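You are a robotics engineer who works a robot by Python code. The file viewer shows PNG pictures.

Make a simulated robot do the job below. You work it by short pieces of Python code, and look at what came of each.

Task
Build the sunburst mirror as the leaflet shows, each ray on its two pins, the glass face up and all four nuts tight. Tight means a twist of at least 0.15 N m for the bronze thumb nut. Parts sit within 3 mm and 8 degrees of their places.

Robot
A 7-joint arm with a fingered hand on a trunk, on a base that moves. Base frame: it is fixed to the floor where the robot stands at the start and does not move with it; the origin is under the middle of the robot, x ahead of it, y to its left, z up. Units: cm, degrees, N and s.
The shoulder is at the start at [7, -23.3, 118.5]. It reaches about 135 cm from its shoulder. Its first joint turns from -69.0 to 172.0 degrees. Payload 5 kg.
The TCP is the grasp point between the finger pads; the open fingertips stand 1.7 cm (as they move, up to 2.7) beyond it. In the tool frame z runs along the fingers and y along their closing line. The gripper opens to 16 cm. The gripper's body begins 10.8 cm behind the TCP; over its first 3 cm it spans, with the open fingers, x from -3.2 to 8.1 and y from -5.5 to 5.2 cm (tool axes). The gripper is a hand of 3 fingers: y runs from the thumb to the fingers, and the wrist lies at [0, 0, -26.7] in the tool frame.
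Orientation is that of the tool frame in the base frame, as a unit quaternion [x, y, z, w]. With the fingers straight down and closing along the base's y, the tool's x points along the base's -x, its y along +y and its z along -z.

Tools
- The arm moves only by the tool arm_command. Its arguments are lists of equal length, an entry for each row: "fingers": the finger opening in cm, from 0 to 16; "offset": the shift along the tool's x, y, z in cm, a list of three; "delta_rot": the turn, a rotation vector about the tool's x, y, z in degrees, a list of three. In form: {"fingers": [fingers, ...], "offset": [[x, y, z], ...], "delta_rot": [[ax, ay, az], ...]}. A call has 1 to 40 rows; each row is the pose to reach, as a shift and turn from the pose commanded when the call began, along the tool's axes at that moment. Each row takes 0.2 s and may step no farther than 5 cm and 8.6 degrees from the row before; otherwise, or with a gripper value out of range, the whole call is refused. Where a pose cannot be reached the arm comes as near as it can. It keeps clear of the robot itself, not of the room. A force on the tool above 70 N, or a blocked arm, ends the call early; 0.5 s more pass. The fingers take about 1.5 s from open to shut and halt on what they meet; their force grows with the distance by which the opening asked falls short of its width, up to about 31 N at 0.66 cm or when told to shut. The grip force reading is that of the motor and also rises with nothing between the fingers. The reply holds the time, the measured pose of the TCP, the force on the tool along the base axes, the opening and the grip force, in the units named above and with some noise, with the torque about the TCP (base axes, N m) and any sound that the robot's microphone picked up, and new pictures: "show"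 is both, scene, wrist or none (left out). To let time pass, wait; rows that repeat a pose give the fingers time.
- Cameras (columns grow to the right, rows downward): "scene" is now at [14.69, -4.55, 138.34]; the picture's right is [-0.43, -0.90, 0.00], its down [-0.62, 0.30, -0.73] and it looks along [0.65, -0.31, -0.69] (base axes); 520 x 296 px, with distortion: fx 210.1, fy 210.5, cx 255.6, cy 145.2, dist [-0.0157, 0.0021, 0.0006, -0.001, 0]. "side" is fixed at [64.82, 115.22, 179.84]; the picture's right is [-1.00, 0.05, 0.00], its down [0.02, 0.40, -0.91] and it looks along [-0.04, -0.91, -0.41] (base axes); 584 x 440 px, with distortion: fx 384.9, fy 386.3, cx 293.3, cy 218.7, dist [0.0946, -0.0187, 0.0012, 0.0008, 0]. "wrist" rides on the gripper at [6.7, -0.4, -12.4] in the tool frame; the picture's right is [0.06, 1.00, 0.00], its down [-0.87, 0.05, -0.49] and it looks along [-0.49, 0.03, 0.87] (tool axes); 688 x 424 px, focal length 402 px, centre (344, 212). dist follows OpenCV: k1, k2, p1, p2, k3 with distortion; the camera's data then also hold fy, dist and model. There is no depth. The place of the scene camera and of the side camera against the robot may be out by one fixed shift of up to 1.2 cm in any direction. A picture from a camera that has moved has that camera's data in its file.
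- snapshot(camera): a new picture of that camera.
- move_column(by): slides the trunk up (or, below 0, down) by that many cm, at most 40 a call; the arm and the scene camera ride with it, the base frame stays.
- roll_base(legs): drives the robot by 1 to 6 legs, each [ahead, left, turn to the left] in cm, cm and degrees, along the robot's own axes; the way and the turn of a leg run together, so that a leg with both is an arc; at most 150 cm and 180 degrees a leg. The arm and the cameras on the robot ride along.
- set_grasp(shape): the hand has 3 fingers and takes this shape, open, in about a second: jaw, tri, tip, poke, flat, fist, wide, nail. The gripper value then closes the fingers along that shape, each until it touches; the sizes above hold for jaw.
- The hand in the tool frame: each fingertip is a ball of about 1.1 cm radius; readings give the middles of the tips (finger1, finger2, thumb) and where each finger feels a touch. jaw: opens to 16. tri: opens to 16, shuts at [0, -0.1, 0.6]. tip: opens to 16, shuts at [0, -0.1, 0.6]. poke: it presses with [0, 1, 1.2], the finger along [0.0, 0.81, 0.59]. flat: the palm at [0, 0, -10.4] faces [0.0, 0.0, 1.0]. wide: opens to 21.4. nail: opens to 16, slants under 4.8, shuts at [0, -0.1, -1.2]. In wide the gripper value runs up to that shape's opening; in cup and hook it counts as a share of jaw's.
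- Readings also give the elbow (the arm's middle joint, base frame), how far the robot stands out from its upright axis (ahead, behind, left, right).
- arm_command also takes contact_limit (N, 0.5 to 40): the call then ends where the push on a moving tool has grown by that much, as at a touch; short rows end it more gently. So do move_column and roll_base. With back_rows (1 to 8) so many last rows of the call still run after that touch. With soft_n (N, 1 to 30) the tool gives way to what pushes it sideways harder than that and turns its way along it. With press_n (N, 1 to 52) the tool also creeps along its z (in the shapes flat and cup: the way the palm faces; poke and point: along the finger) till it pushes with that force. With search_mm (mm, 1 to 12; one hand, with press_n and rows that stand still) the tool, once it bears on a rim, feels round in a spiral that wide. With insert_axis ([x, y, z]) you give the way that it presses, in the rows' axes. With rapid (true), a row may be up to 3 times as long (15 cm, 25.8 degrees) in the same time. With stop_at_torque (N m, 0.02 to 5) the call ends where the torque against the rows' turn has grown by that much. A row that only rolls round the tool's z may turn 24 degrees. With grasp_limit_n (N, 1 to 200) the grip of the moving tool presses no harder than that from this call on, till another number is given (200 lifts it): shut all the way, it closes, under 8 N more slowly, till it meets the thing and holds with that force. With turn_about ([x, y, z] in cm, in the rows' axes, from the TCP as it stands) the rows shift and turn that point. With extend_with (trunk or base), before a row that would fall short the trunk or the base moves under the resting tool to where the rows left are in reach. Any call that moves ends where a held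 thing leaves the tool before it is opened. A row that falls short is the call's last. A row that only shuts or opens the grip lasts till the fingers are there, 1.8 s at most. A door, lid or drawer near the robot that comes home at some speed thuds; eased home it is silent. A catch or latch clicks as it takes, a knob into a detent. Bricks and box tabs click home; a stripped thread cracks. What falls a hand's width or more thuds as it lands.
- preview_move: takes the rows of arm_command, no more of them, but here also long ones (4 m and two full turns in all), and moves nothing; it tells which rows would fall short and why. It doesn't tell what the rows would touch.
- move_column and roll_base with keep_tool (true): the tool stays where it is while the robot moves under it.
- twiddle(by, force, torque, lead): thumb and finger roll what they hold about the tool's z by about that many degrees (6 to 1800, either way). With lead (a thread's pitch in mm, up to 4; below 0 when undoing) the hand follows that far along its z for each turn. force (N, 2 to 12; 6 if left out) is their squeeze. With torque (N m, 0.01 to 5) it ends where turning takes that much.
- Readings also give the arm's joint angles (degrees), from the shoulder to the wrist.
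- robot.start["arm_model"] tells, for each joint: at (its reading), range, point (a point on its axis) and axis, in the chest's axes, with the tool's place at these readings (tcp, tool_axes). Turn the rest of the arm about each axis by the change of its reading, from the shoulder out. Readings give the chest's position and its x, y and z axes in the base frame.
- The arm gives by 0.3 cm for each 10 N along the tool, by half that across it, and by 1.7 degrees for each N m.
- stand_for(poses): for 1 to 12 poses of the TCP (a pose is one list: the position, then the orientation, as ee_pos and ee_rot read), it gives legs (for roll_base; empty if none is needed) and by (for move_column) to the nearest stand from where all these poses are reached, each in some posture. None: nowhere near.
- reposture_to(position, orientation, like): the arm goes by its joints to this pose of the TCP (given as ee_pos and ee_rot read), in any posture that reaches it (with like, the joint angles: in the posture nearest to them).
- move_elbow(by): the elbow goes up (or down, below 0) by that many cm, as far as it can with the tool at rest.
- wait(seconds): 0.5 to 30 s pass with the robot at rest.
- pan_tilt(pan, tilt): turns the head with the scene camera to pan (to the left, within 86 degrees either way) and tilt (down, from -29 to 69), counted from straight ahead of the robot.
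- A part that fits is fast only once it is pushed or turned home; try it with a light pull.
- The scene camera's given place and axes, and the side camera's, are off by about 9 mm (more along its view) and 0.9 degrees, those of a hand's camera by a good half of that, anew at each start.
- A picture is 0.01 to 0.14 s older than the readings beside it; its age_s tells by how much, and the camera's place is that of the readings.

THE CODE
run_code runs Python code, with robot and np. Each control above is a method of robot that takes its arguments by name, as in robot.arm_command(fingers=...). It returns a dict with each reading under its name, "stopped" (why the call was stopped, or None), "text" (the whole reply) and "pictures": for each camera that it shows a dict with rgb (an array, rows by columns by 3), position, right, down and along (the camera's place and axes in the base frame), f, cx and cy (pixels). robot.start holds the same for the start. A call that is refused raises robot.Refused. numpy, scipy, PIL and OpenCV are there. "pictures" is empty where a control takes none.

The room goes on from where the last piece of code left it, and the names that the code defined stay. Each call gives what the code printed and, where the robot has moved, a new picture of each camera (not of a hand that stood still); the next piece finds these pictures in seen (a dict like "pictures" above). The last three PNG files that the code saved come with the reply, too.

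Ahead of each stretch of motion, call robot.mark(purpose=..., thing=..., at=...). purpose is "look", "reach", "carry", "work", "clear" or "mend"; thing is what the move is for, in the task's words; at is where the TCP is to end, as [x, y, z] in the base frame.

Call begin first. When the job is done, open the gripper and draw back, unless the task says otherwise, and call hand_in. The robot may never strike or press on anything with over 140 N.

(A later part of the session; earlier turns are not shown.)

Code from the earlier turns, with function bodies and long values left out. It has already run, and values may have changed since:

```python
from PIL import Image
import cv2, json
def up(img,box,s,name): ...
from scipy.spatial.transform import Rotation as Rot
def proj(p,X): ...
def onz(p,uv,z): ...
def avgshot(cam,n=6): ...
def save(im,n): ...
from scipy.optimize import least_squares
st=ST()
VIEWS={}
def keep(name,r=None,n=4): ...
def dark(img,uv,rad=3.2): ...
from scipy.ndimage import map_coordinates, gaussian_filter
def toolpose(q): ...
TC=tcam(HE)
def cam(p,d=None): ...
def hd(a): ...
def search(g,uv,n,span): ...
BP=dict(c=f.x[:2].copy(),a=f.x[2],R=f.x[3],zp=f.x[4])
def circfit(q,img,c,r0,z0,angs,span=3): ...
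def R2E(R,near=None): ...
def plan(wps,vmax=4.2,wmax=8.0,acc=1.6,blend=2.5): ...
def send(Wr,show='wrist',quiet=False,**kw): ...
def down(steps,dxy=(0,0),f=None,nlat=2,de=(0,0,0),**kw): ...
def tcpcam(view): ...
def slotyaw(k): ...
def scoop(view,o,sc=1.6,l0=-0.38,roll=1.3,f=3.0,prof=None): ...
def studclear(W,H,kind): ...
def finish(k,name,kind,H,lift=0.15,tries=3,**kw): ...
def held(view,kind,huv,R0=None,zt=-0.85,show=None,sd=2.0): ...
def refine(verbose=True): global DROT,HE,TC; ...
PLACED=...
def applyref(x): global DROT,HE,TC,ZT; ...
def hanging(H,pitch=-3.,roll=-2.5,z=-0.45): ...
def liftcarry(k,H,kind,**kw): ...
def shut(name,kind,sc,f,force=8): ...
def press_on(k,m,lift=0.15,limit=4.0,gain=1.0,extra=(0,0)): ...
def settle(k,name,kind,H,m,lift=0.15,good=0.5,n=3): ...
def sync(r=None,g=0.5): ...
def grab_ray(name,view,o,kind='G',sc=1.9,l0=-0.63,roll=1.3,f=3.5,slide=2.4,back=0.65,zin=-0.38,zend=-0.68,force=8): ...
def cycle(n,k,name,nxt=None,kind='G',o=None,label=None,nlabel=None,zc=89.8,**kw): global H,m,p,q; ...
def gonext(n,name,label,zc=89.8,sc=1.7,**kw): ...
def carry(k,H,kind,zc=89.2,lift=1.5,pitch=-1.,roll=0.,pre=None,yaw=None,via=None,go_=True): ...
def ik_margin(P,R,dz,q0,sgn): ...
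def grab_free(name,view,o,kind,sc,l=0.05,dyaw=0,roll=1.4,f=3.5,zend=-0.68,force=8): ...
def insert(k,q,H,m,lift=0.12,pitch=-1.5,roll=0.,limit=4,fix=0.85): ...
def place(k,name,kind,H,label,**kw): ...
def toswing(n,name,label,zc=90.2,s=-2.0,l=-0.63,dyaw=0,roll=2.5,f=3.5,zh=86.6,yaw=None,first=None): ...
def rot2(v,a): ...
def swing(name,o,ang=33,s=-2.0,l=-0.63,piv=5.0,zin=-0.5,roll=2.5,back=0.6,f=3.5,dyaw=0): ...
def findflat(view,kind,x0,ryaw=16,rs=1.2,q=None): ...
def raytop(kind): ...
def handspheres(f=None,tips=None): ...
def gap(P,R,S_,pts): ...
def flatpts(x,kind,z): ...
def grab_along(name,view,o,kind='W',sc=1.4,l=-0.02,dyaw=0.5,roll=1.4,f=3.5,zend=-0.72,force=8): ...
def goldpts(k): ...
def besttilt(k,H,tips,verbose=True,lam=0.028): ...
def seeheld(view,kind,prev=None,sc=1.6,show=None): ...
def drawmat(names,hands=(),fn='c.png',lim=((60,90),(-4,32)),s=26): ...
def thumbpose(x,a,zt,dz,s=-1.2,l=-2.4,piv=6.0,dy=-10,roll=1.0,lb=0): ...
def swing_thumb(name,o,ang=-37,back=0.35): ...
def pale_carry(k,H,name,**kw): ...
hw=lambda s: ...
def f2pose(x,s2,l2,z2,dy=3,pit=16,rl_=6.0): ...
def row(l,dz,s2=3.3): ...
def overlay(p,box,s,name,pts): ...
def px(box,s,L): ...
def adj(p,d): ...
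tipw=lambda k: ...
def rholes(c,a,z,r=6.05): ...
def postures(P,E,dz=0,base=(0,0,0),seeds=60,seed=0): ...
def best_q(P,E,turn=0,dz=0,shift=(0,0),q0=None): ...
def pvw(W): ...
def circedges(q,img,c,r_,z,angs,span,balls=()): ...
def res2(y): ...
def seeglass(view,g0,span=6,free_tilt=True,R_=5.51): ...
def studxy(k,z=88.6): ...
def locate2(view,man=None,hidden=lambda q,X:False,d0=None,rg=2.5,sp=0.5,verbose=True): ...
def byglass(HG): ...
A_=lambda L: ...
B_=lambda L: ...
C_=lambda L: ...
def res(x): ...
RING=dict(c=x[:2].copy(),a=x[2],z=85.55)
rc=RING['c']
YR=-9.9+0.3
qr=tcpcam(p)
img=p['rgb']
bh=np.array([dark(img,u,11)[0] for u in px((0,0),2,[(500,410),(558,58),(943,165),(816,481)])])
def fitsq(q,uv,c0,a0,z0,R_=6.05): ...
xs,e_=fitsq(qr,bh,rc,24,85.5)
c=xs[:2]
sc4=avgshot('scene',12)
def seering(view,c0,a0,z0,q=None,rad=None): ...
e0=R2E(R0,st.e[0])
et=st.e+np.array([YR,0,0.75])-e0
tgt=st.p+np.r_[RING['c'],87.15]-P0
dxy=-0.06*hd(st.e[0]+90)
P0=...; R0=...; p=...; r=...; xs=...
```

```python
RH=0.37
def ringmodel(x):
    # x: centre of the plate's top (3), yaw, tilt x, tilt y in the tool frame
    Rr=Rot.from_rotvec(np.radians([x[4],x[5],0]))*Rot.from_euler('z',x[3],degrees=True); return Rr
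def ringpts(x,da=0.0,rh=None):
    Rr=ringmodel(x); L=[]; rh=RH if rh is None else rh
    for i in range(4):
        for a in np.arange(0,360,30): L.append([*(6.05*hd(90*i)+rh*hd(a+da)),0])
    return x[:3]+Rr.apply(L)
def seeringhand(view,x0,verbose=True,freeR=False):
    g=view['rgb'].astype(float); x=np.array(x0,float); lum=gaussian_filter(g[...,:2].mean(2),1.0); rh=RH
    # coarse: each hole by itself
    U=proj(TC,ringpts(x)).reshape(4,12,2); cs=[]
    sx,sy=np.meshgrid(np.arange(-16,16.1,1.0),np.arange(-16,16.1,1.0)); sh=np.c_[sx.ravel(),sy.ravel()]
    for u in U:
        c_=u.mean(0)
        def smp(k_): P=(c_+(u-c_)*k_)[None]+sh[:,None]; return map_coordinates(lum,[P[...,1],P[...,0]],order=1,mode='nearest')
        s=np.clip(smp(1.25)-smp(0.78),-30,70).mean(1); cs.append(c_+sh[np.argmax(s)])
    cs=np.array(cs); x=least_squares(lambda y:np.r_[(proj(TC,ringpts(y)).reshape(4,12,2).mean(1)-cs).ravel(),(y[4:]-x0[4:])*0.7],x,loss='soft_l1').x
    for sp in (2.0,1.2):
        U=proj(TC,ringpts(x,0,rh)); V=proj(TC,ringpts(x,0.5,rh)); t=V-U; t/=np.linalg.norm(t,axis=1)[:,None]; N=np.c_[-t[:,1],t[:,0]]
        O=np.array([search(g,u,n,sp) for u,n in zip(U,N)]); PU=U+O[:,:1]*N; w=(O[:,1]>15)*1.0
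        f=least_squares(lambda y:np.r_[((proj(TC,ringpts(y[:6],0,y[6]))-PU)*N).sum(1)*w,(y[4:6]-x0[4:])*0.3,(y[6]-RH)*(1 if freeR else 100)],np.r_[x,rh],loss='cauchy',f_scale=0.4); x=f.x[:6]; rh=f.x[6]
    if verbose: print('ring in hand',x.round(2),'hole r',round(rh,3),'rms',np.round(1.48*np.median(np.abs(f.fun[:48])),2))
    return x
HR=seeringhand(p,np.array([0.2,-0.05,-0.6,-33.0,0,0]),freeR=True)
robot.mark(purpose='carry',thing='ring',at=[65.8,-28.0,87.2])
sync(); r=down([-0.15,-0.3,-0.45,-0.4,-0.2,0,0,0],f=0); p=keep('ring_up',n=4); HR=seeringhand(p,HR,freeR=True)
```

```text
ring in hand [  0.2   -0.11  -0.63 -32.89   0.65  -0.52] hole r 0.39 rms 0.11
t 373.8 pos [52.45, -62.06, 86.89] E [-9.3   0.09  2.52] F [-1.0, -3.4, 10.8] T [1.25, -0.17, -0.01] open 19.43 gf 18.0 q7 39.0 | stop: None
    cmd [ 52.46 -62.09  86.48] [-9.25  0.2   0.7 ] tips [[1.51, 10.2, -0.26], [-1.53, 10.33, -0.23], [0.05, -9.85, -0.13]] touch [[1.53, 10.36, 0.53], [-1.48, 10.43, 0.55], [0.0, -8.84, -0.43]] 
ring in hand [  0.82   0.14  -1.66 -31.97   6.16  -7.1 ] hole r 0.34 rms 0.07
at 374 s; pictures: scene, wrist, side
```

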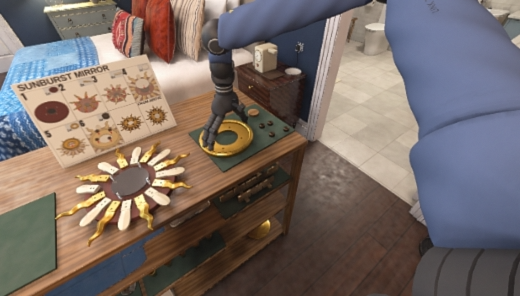

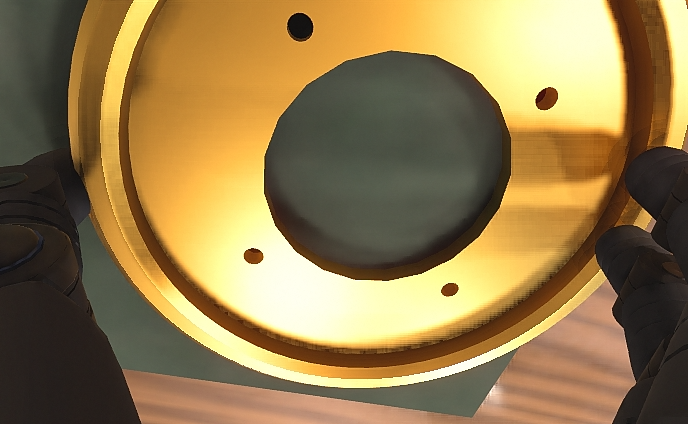

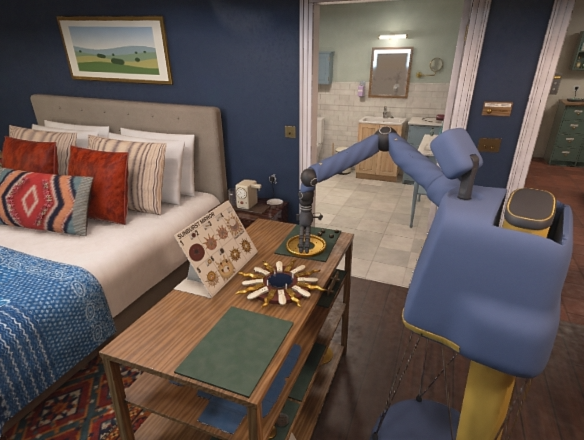

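```python
RH=0.385
HR=seeringhand(p,np.array([0.3,1.4,1.0,-33.0,-2,0]),freeR=True); P0,R0=toolpose(tcpcam(p)); C=P0+R0.apply(HR[:3]); nrm=(R0*ringmodel(HR)).apply([0,0,-1]); print(C.round(2),nrm.round(3))
print(r['text'])
sc4=avgshot('scene',12); up(sc4['rgb'],(190,85,270,165),11,'b.png'); up(VIEWS['ring_shut']['rgb'],(590,150,688,424),3.5,'c.png'); up(p['rgb'],(0,0,688,424),2,'a.png')
```

```text
ring in hand [  0.21   1.26   1.01 -32.95   4.73   0.09] hole r 0.388 rms 0.11
[ 52.46 -60.74  85.94] [0.009 0.038 0.999]
t: 373.8
ee_pos: [52.45, -62.06, 86.89]
ee_rot: [0.081, 0.996, 0.022, 0.001]
ft_force: [-1.0, -3.4, 10.8]
mean force: [-0.24, -2.54, 8.21]
wrist_torque: [1.25, -0.17, -0.01]
opening: 19.43
grasp_force: 18.0
shape: wide
fingertips: [[1.51, 10.2, -0.26], [-1.53, 10.33, -0.23], [0.05, -9.85, -0.13]]
touch: [[1.53, 10.36, 0.53], [-1.48, 10.43, 0.55], [0.0, -8.84, -0.43]]
joint angles: [114.9, 34.2, -124.2, 101.3, -65.6, 18.0, 39.0]
elbow: [12.28, -72.43, 137.9]
joints allow a turn about the tool's z of: [130.0, -220.0]
trunk travel left (down, up): [-58.5, 35.5]
robot x, y, heading: [0.44, -0.04, -34.7]
stands out: [84.8, 28.0, 28.0, 62.7]
chest position: [0.05, -0.66, 119.53]
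chest axes: [[0.821, -0.5709, -0.0042], [0.5709, 0.821, 0.0039], [0.0012, -0.0056, 1.0]]
head pan, tilt: [-25.6, 43.2]
at 374 s; pictures: b.png, c.png, a.png
```

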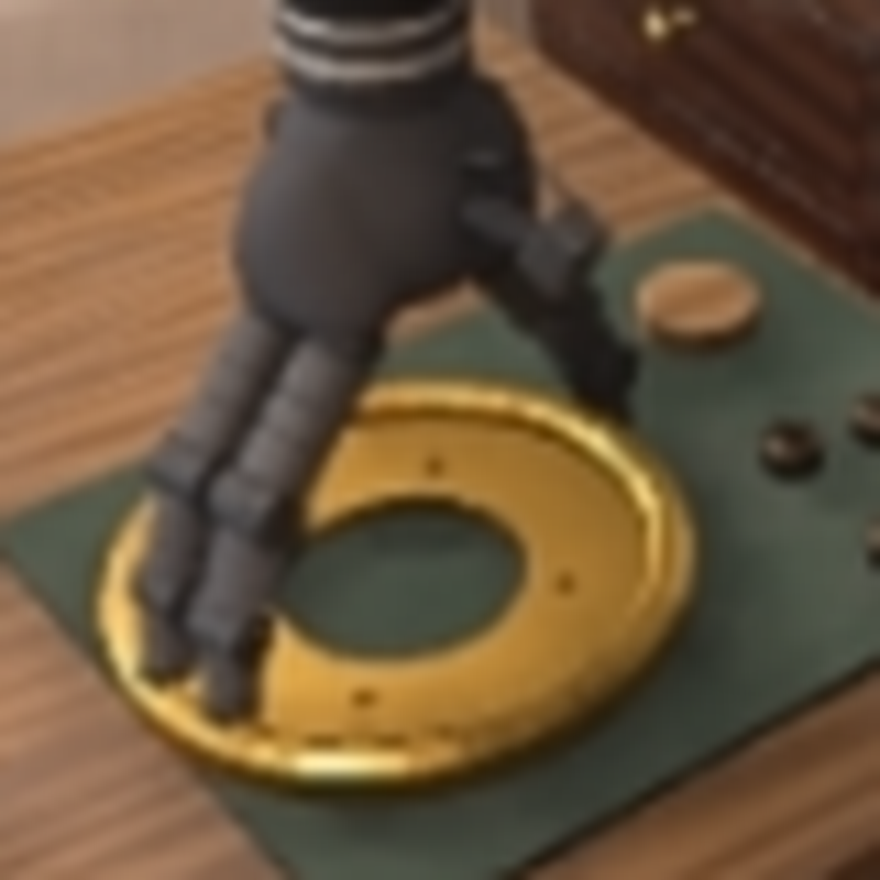

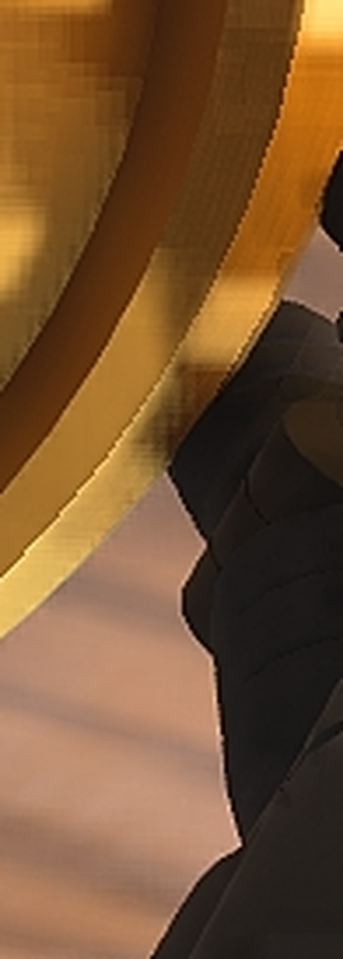

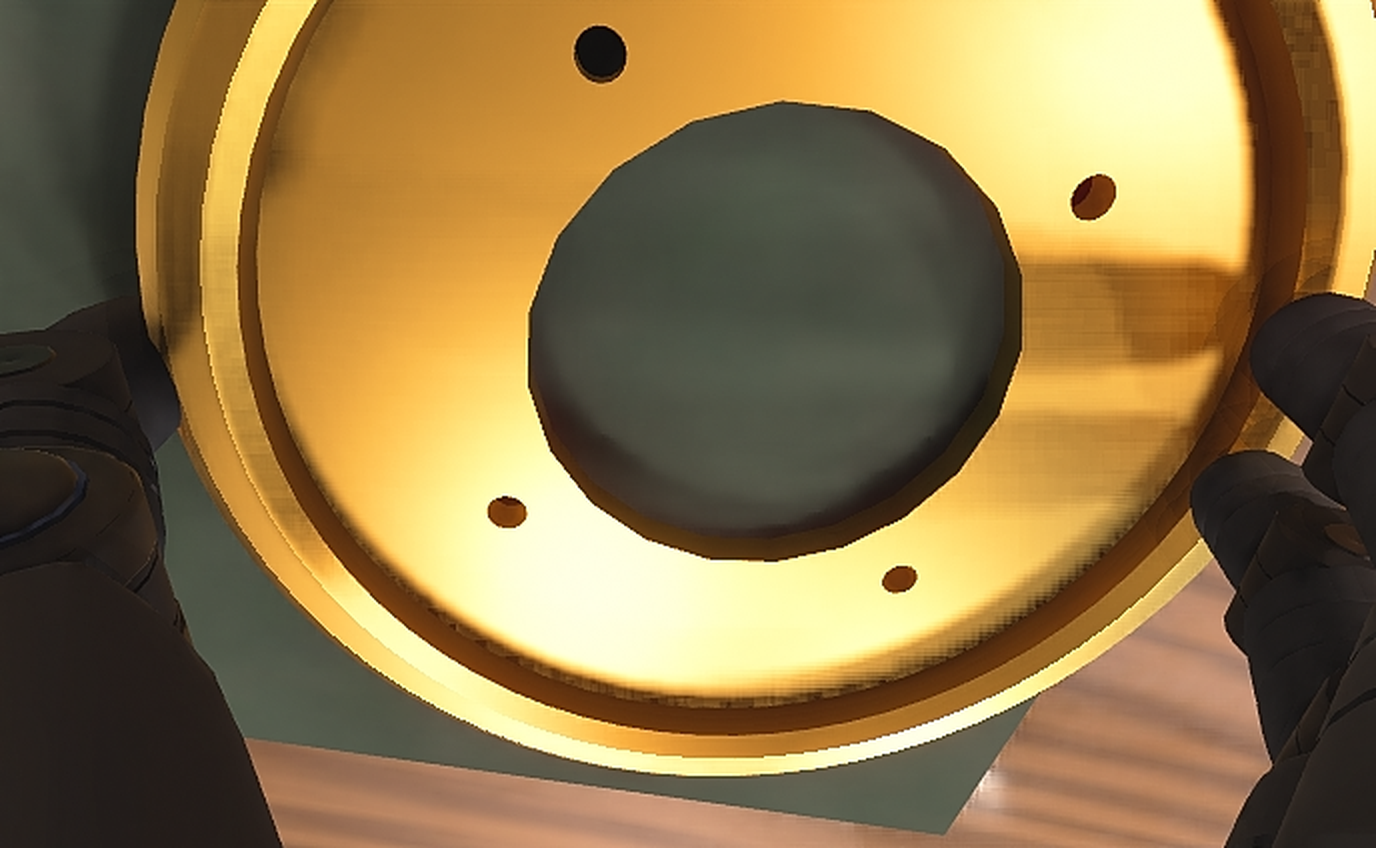

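```python
def capsule_overlay(view,box,s,name,alphas=(0,15,30)):
    x0,y0,x1,y1=box; im=np.asarray(view['rgb'][y0:y1,x0:x1]).astype(float); im=(255*(im/255)**0.45).astype(np.uint8); im=np.array(Image.fromarray(im).resize((int((x1-x0)*s),int((y1-y0)*s)),Image.LANCZOS))
    for t in view['r']['fingertips']:
        t=np.array(t); sg=np.sign(t[1])
        for a,col in zip(alphas,[(0,255,0),(255,0,0),(0,128,255)]):
            ax=np.array([0,-sg*np.sin(np.radians(a)),-np.cos(np.radians(a))])
            for u in np.arange(0,2.5,0.15):
                c=t+u*ax; v=c-TC['position']; n=np.cross(v,ax); n/=np.linalg.norm(n)
                for e in (1,-1):
                    U=proj(TC,c+e*1.1*n)[0]; cv2.circle(im,(int((U[0]+0.5-x0)*s),int((U[1]+0.5-y0)*s)),1,col,-1)
        U=proj(TC,t)[0]; cv2.circle(im,(int((U[0]+0.5-x0)*s),int((U[1]+0.5-y0)*s)),3,(255,255,0),-1)
    return im
a=capsule_overlay(VIEWS['ring_a'],(600,140,688,360),4,'a.png'); b=capsule_overlay(VIEWS['ring_shut'],(600,140,688,360),4,'a.png'); c_=capsule_overlay(VIEWS['ring_up'],(580,140,688,360),4,'a.png'); d_=capsule_overlay(VIEWS['ring_up'],(0,120,110,340),4,'a.png')
save(np.hstack([a,b,c_,d_]),'a.png')
```

```text
at 374 s; pictures: a.png
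```

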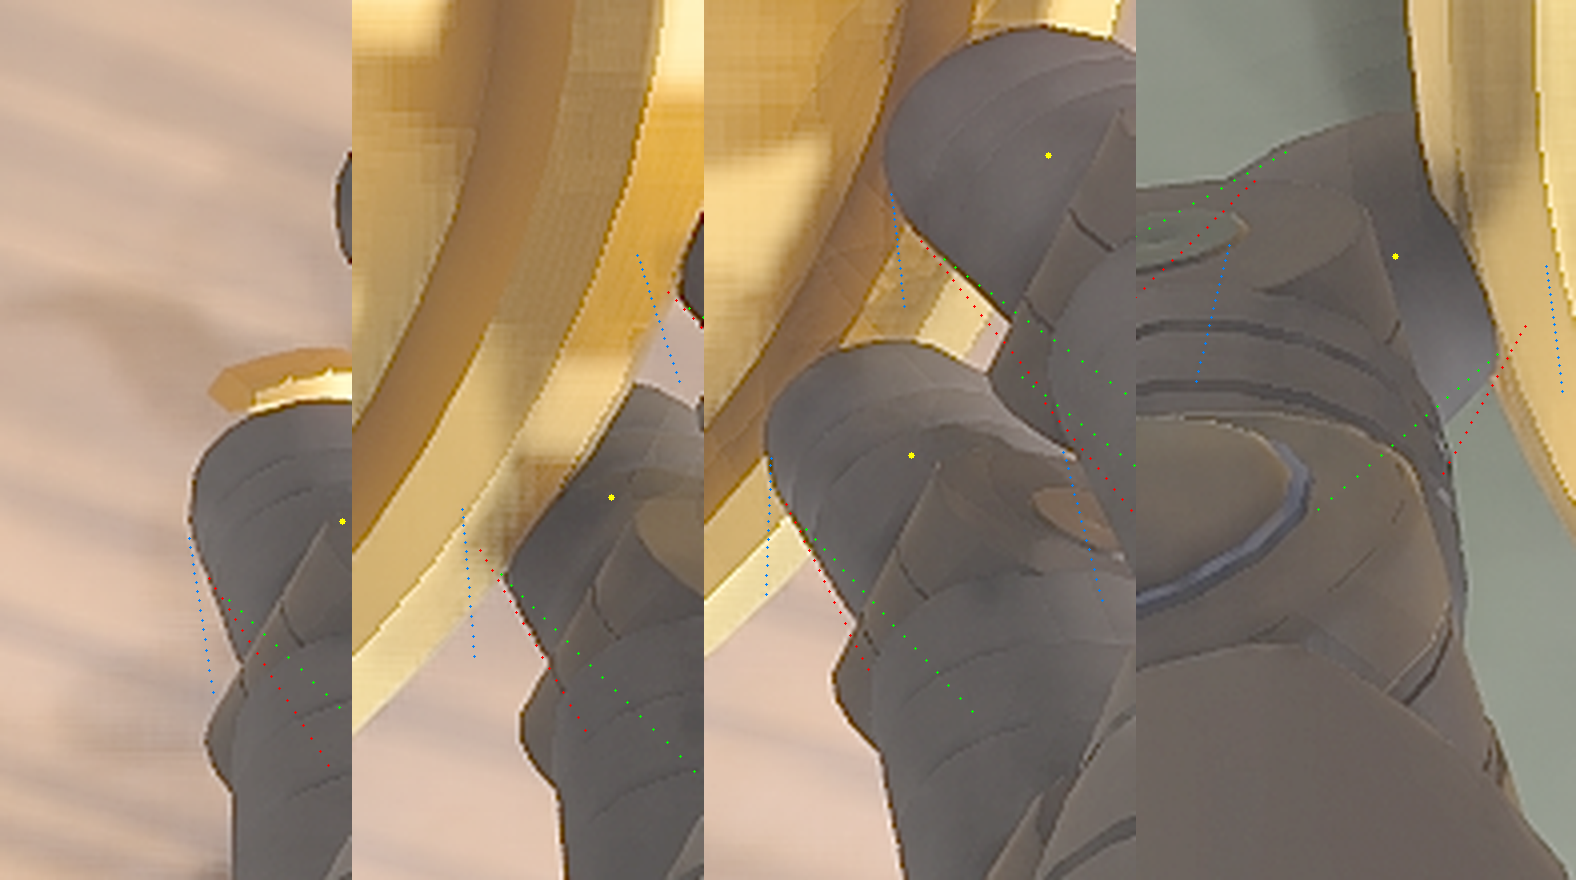

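```python
robot.mark(purpose='mend',thing='ring',at=[52.5,-60.7,87.4])
a=st.p.copy(); e=st.e.copy()
W=[[a[0],a[1],86.58,e[0],e[1],2.8,19.2],[a[0],a[1],86.6,e[0],e[1],4.2,19.2],[a[0],a[1],86.7,e[0],e[1],4.2,20.0],[a[0],a[1]+0.05,87.5,e[0],e[1],3.2,20.4],[a[0],a[1]+0.3,88.8,e[0],e[1],1.6,20.4],[a[0],a[1]+0.8,89.4,e[0],e[1],0.6,19.0],[a[0],a[1]+1.2,89.6,e[0],e[1],0.4,16.8],[a[0],a[1]+1.3,89.6,e[0],e[1],0.4,14.6],[a[0],a[1]+1.3,89.4,e[0],e[1],0.4,12.3],[a[0],a[1]+1.3,89.2,e[0],e[1],0.4,12.3]]
r=send(W); p=keep('ring_c',n=4); HR=seeringhand(p,np.array([0.2,0,3.6,-33.0,0.4,0]),freeR=True); P0,R0=toolpose(tcpcam(p)); C=P0+R0.apply(HR[:3]); nrm=(R0*ringmodel(HR)).apply([0,0,-1]); print(C.round(2),nrm.round(3))
a_=capsule_overlay(p,(490,110,688,330),3.6,'a.png',alphas=(-15,0,15)); b_=capsule_overlay(p,(0,110,198,330),3.6,'a.png',alphas=(-15,0,15)); save(np.hstack([b_,a_]),'a.png')
```

```text
t 376.3 pos [52.24, -60.79, 89.15] E [-9.17  0.41  0.77] F [0.4, 0.1, -1.1] T [0.02, -0.03, 0.01] open 13.7 gf 0.1 q7 41.3 | stop: None
    cmd [ 52.46 -60.79  89.2 ] [-9.25  0.2   0.4 ] tips [[1.44, 7.57, 0.55], [-1.51, 7.41, 0.63], [0.0, -8.35, 0.54]] touch None 
ring in hand [ -0.13   0.25   3.65 -33.19   0.78  -0.53] hole r 0.387 rms 0.16
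[ 52.39 -60.51  85.5 ] [-0.002  0.     1.   ]
at 377 s; pictures: scene, wrist, side, a.png
```

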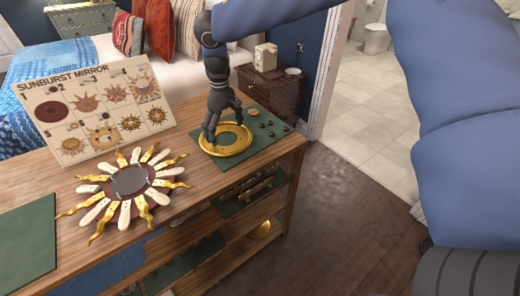

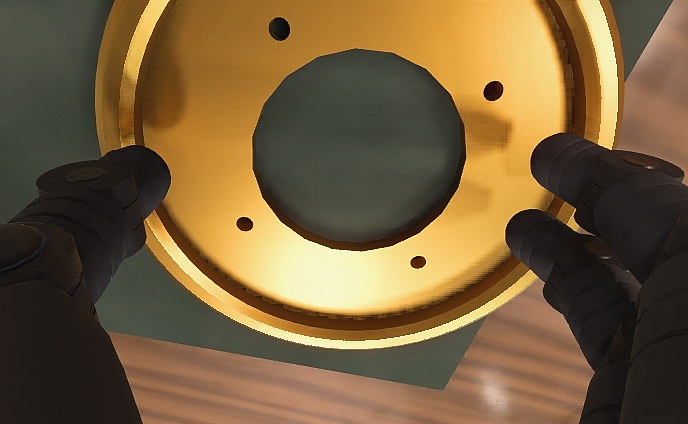

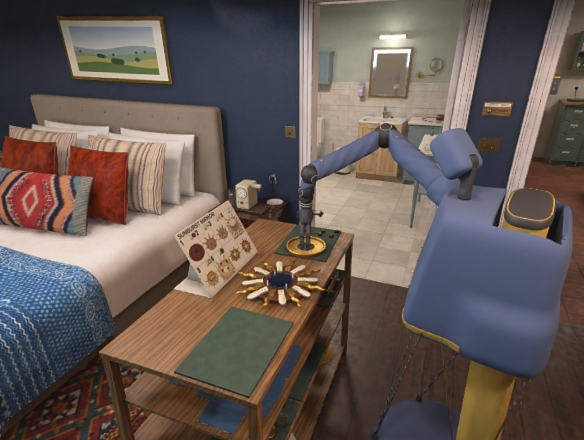

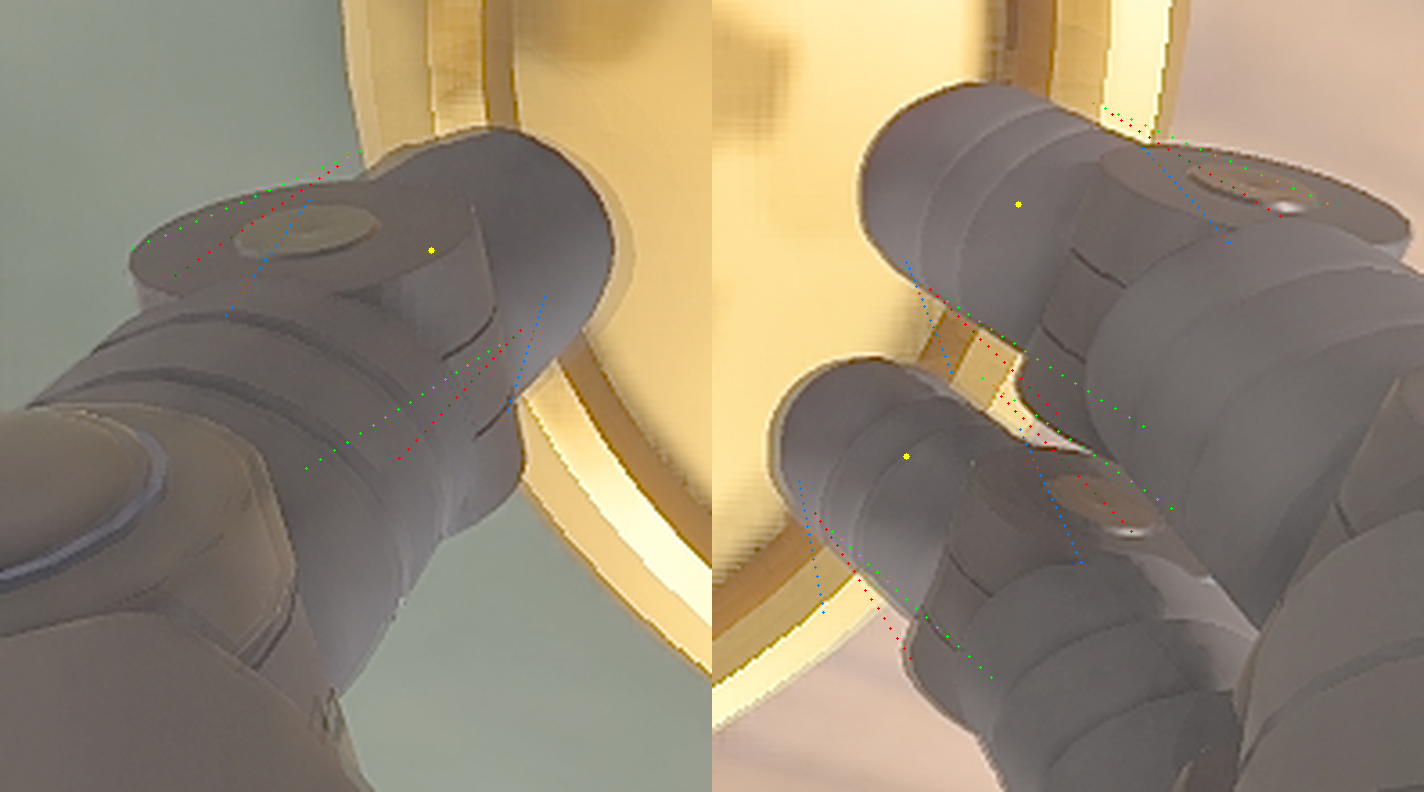

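```python
robot.mark(purpose='reach',thing='ring',at=[52.4,-60.5,87.2])
dxy=C[:2]-P0[:2]+0.07*hd(st.e[0]+90)
r=down([0.25,0.4,0.4,0.35,0.25,0.15,0.12,0.1],dxy=dxy,nlat=2,de=(0,-0.4,-0.4),f=12.3,contact_limit=4)
p=keep('ring_d',n=4); HR=seeringhand(p,np.array([0,0,1.7,-33.0,0.3,0])); P0,R0=toolpose(tcpcam(p))
```

```text
t 378.9 pos [52.48, -60.46, 87.41] E [-9.18 -0.21  0.25] F [0.7, -0.5, 1.3] T [0.12, 0.01, 0.01] open 12.3 gf 0.1 q7 42.0 | stop: stopped in row 8: the force on the tool changed by as much as was asked; the commanded pose now lies on the row's line, as far along as the tool got
    cmd [ 52.62 -60.44  87.41] [-9.25 -0.2   0.  ] tips [[1.45, 7.14, 0.65], [-1.48, 7.26, 0.66], [0.08, -7.33, 0.46]] touch [[1.84, 7.74, 1.85], [-1.22, 7.76, 1.73], None] 
ring in hand [  0.09  -0.04   1.81 -33.19   0.38   0.02] hole r 0.389 rms 0.13
at 379 s; pictures: scene, wrist, side
```

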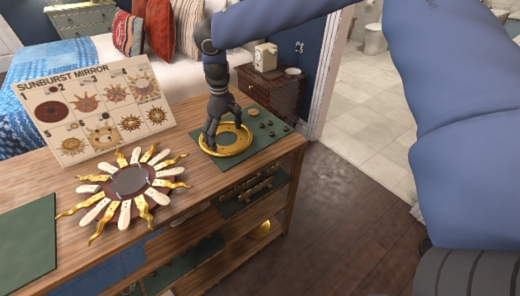

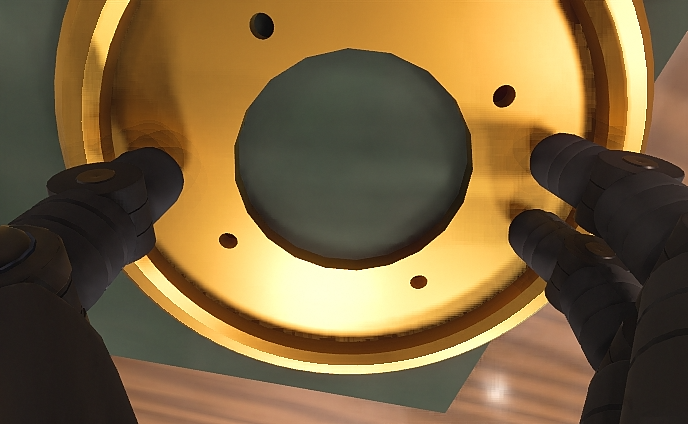

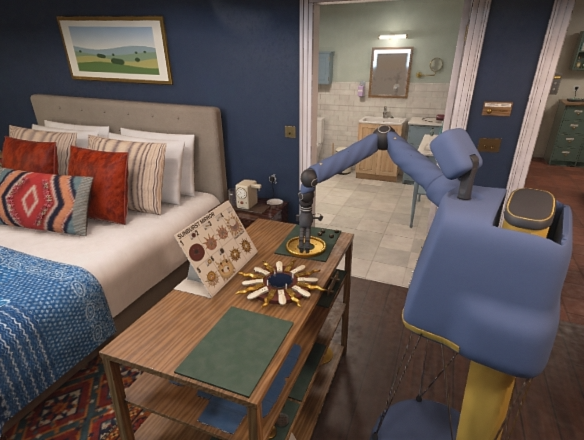

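```python
a=st.p.copy(); e=st.e+[0,0,0.6]
r=send([[a[0],a[1],a[2]-0.08,*e,13.1],[a[0],a[1],a[2]-0.08,*e,14.1],[a[0],a[1],a[2]-0.08,*e,14.1]])
p=keep('ring_e',n=4); HR=seeringhand(p,HR)
```

```text
t 380.5 pos [52.47, -60.41, 87.43] E [-9.18 -0.22  0.13] F [0.0, 1.7, 3.4] T [-0.18, 0.01, 0.02] open 13.84 gf 0.0 q7 42.1 | stop: None
    cmd [ 52.62 -60.44  87.33] [-9.25 -0.2   0.6 ] tips [[1.54, 7.79, 0.68], [-1.5, 7.74, 0.67], [-0.02, -7.88, 0.55]] touch [[2.08, 8.83, 0.81], [-2.1, 8.81, 0.76], [-0.07, -8.95, 0.8]] 
ring in hand [  0.08  -0.1    1.82 -33.22   0.24   0.06] hole r 0.388 rms 0.13
at 380 s; pictures: scene, wrist, side
```

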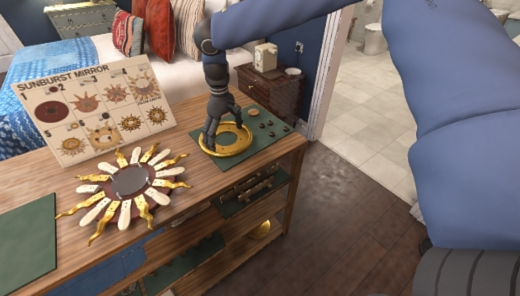

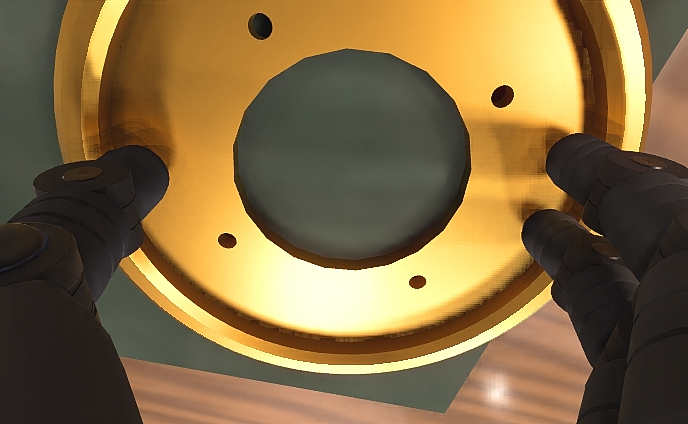

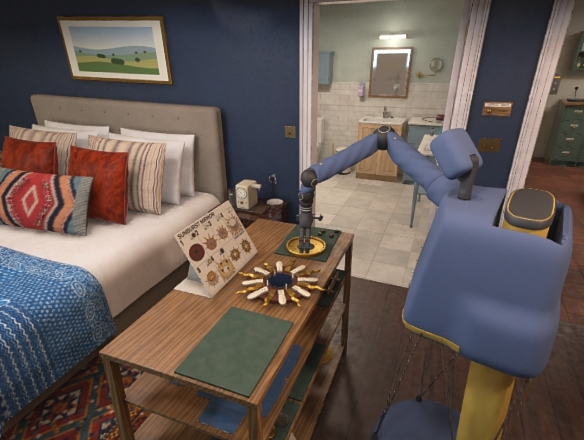

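```python
robot.mark(purpose='carry',thing='ring',at=[65.8,-28.0,89.6])
r=down([-0.15,-0.25,-0.3,-0.2,0,0,0],f=14.1); p=keep('ring_up2',n=4); HR=seeringhand(p,HR+[0,0,0.3,0,0,0]); print(r.get('mean force'))
```

```text
t 382.4 pos [52.59, -60.42, 88.13] E [-9.29 -0.31  0.48] F [0.7, -0.3, -2.0] T [-0.01, 0.02, 0.0] open 13.76 gf 0.0 q7 41.9 | stop: None
    cmd [ 52.62 -60.44  88.23] [-9.25 -0.2   0.6 ] tips [[1.54, 7.97, 0.57], [-1.5, 8.02, 0.61], [-0.03, -7.71, 0.52]] touch [[2.15, 8.99, 0.64], [-2.12, 8.95, 0.68], [-0.03, -8.87, 0.7]] 
ring in hand [  0.07   0.09   1.81 -33.21  -0.16   0.01] hole r 0.389 rms 0.12
[0.38, 0.15, -1.44]
at 382 s; pictures: scene, wrist, side
```

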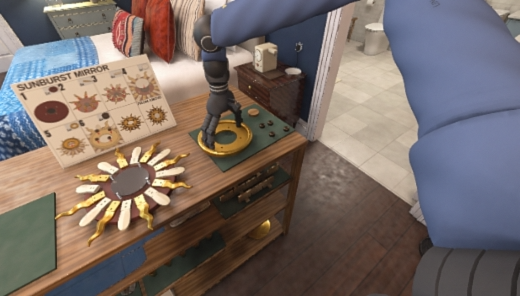

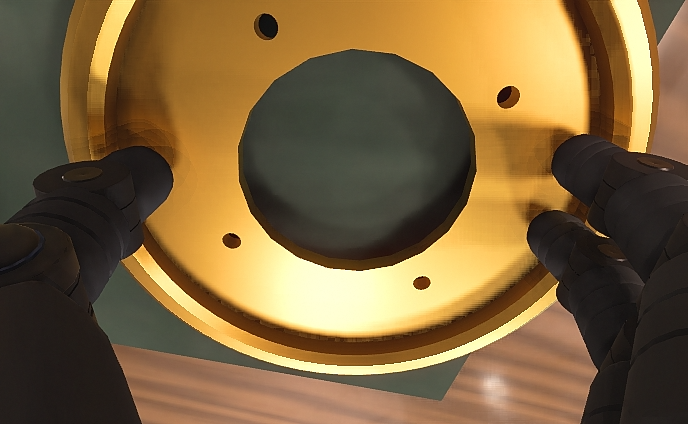

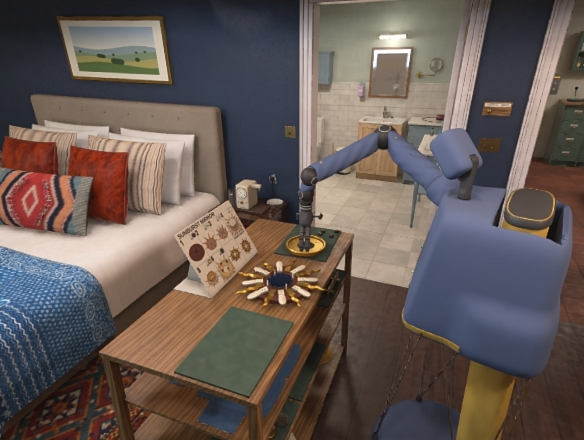

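```python
def ringpose(HR,zb,dyaw=0.):
    """tool pose that holds the ring level, holes over the studs, its underside at height zb"""
    Rr=ringmodel(HR); best=None
    for n in range(4):
        Rw=Rot.from_euler('z',BP['a']+45+90*n+dyaw,degrees=True)*Rot.from_euler('x',180,degrees=True); Rt=Rw*Rr.inv(); e=R2E(Rt,st.e[0])
        if best is None or abs(e[0]-st.e[0])<abs(best[1][0]-st.e[0]): best=(np.r_[BP['c'],zb+0.8]-Rt.apply(HR[:3]),e,Rt)
    return best
Pt,et,Rt=ringpose(HR,89.25); print(Pt,et)
sync(); dv=(Pt[:2]-st.p[:2])/np.linalg.norm(Pt[:2]-st.p[:2])
W=plan([(*st.p[:2],90.0,*st.e,14.1),(*(st.p[:2]+2.0*dv),92.7,*st.e,14.1),(*(Pt[:2]-0.8*dv),92.7,*et,14.1),(*Pt,*et,14.1)],acc=0.6,blend=1.4,vmax=3.0)
print(W[:,:3].round(1).tolist())
if pvw(W):
    r=send(W); p=keep('ring_hover',n=6); HR=seeringhand(p,HR); up(p['rgb'],(0,0,688,424),2,'a.png')
```

```text
[ 65.856 -28.086  91.855] [-9.372 -0.006 -0.156]
[[52.6, -60.4, 88.4], [52.6, -60.4, 89.3], [52.8, -59.9, 90.7], [53.3, -58.7, 92.2], [54.2, -56.4, 92.7], [55.4, -53.7, 92.7], [56.5, -51.0, 92.7], [57.6, -48.2, 92.7], [58.7, -45.5, 92.7], [59.8, -42.8, 92.7], [61.0, -40.0, 92.7], [62.1, -37.3, 92.7], [63.2, -34.6, 92.7], [64.2, -32.2, 92.7], [65.0, -30.3, 92.7], [65.5, -29.0, 92.5], [65.8, -28.3, 92.1], [65.9, -28.1, 91.9]]
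preview: every row is in reach
t 386.5 pos [65.6, -28.04, 92.04] E [-9.4   0.25  0.21] F [0.3, -0.3, -1.2] T [-0.01, 0.01, 0.01] open 13.86 gf 0.1 q7 67.2 | stop: None
    cmd [ 65.86 -28.09  91.86] [-9.37 -0.01 -0.16] tips [[1.56, 8.11, 0.73], [-1.5, 8.02, 0.61], [-0.03, -7.71, 0.52]] touch [[2.13, 9.03, 0.71], [-2.15, 9.06, 0.69], [0.0, -8.78, 0.68]] 
ring in hand [  0.06   0.12   1.81 -33.23  -0.15  -0.09] hole r 0.388 rms 0.12
at 387 s; pictures: scene, wrist, side, a.png
```

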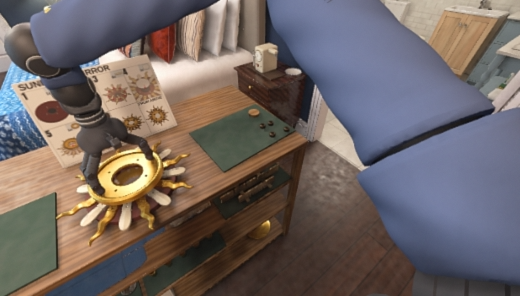

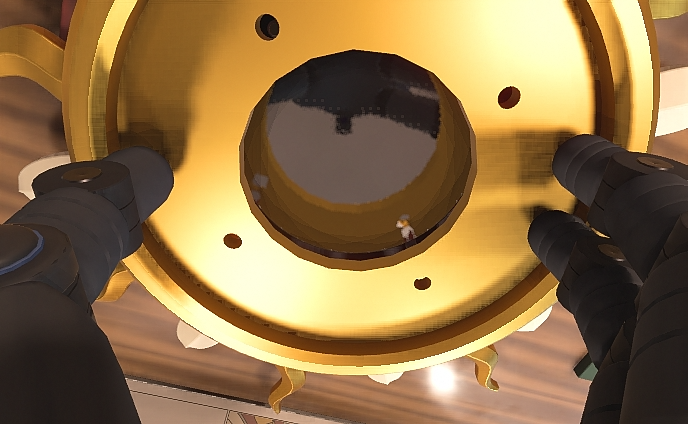

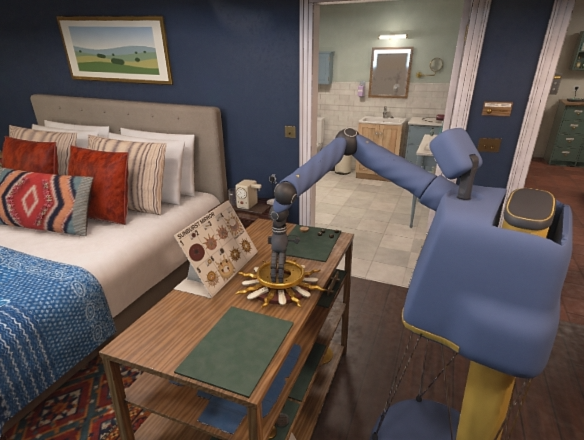

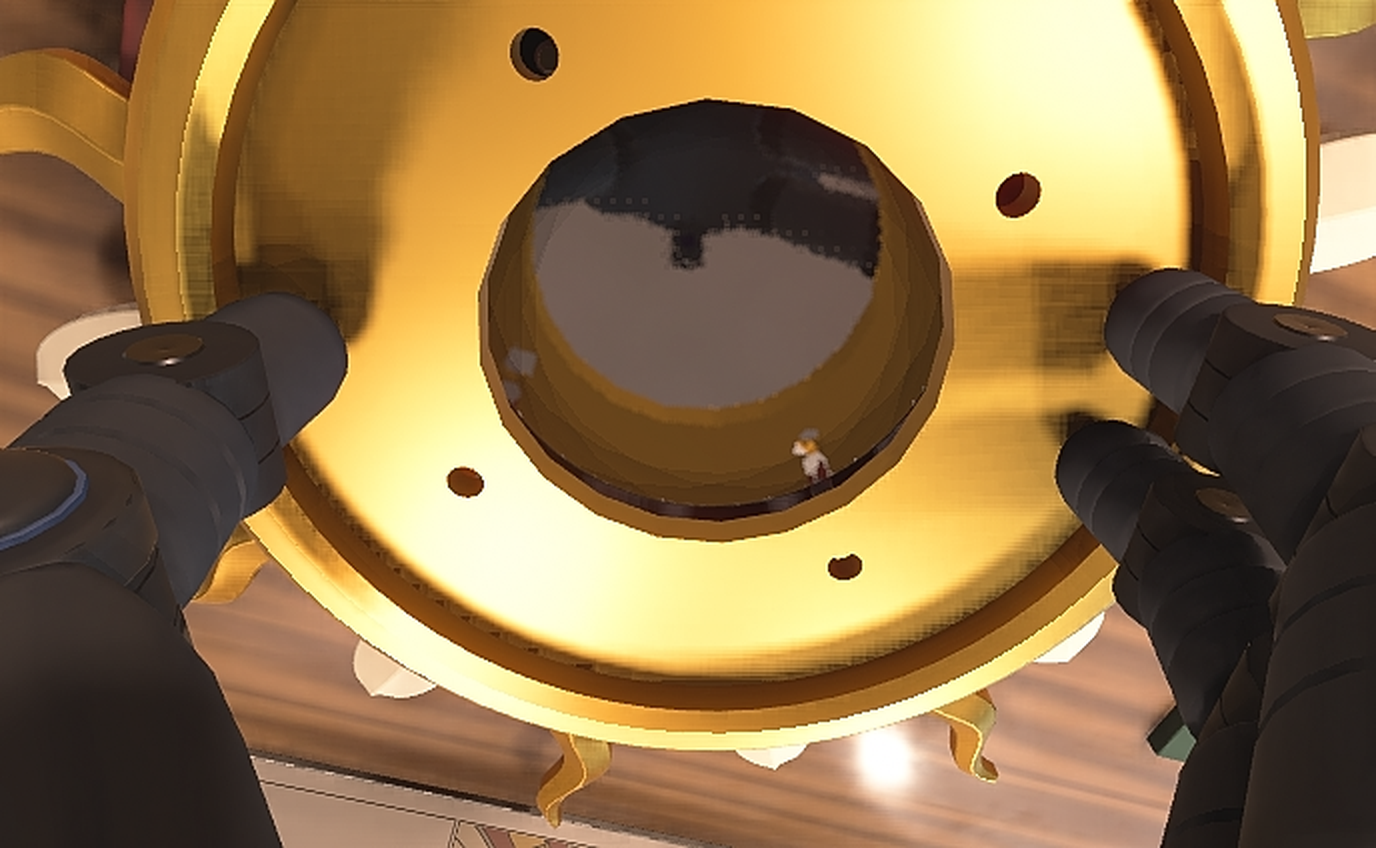

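```python
def ringfit(view,HR,q):
    P,R=toolpose(q); Rw=R*ringmodel(HR); C=P+R.apply(HR[:3]); Hb=C+Rw.apply([[*(6.05*hd(90*i)),0.8] for i in range(4)]); out=[]
    for k in (2,6,10,14):
        S=studxy(k); i=np.argmin(np.linalg.norm(Hb[:,:2]-S[:2],axis=1)); out.append([*(Hb[i,:2]-S[:2]),Hb[i,2]])
    return np.array(out)
q=tcpcam(p); print(ringfit(p,HR,q).round(2))
def zoom(view,q,box,s,pts=(),gam=0.5):
    x0,y0,x1,y1=box; im=(255*(view['rgb'][y0:y1,x0:x1]/255.)**gam).astype(np.uint8); im=np.array(Image.fromarray(im).resize((int((x1-x0)*s),int((y1-y0)*s)),Image.BICUBIC))
    if len(pts):
        for u in proj(q,pts): cv2.circle(im,(int((u[0]+0.5-x0)*s),int((u[1]+0.5-y0)*s)),1,(0,255,0),-1)
    return im
sp=np.array([studxy(k)+np.r_[0.2*hd(a),0] for k in (2,6,10,14) for a in range(0,360,20)])
save(np.hstack([zoom(p,q,(247,7,287,47),14,sp),zoom(p,q,(489,77,529,117),14,sp)]),'a.png')
gp=[np.r_[BP['c']+[0.03,0.06]+5.52*hd(a),86.97] for a in range(0,360,4)]+[PLACED[k]['T']+PLACED[k]['R'].apply([7.35,0,-0.2]) for k in range(1,16,2)]
save(zoom(p,q,(170,180,570,424),3.4,gp,gam=0.8),'b.png')
v=VIEWS['gl_rel2']; qq=cam(v,v['d']); save(zoom(v,qq,(170,180,570,424),3.4,gp+list(sp),gam=0.8),'c.png')
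```

```text
[[-0.24  0.1  89.43]
 [-0.24  0.1  89.47]
 [-0.25  0.1  89.42]
 [-0.25  0.1  89.39]]
at 387 s; pictures: a.png, b.png, c.png
```

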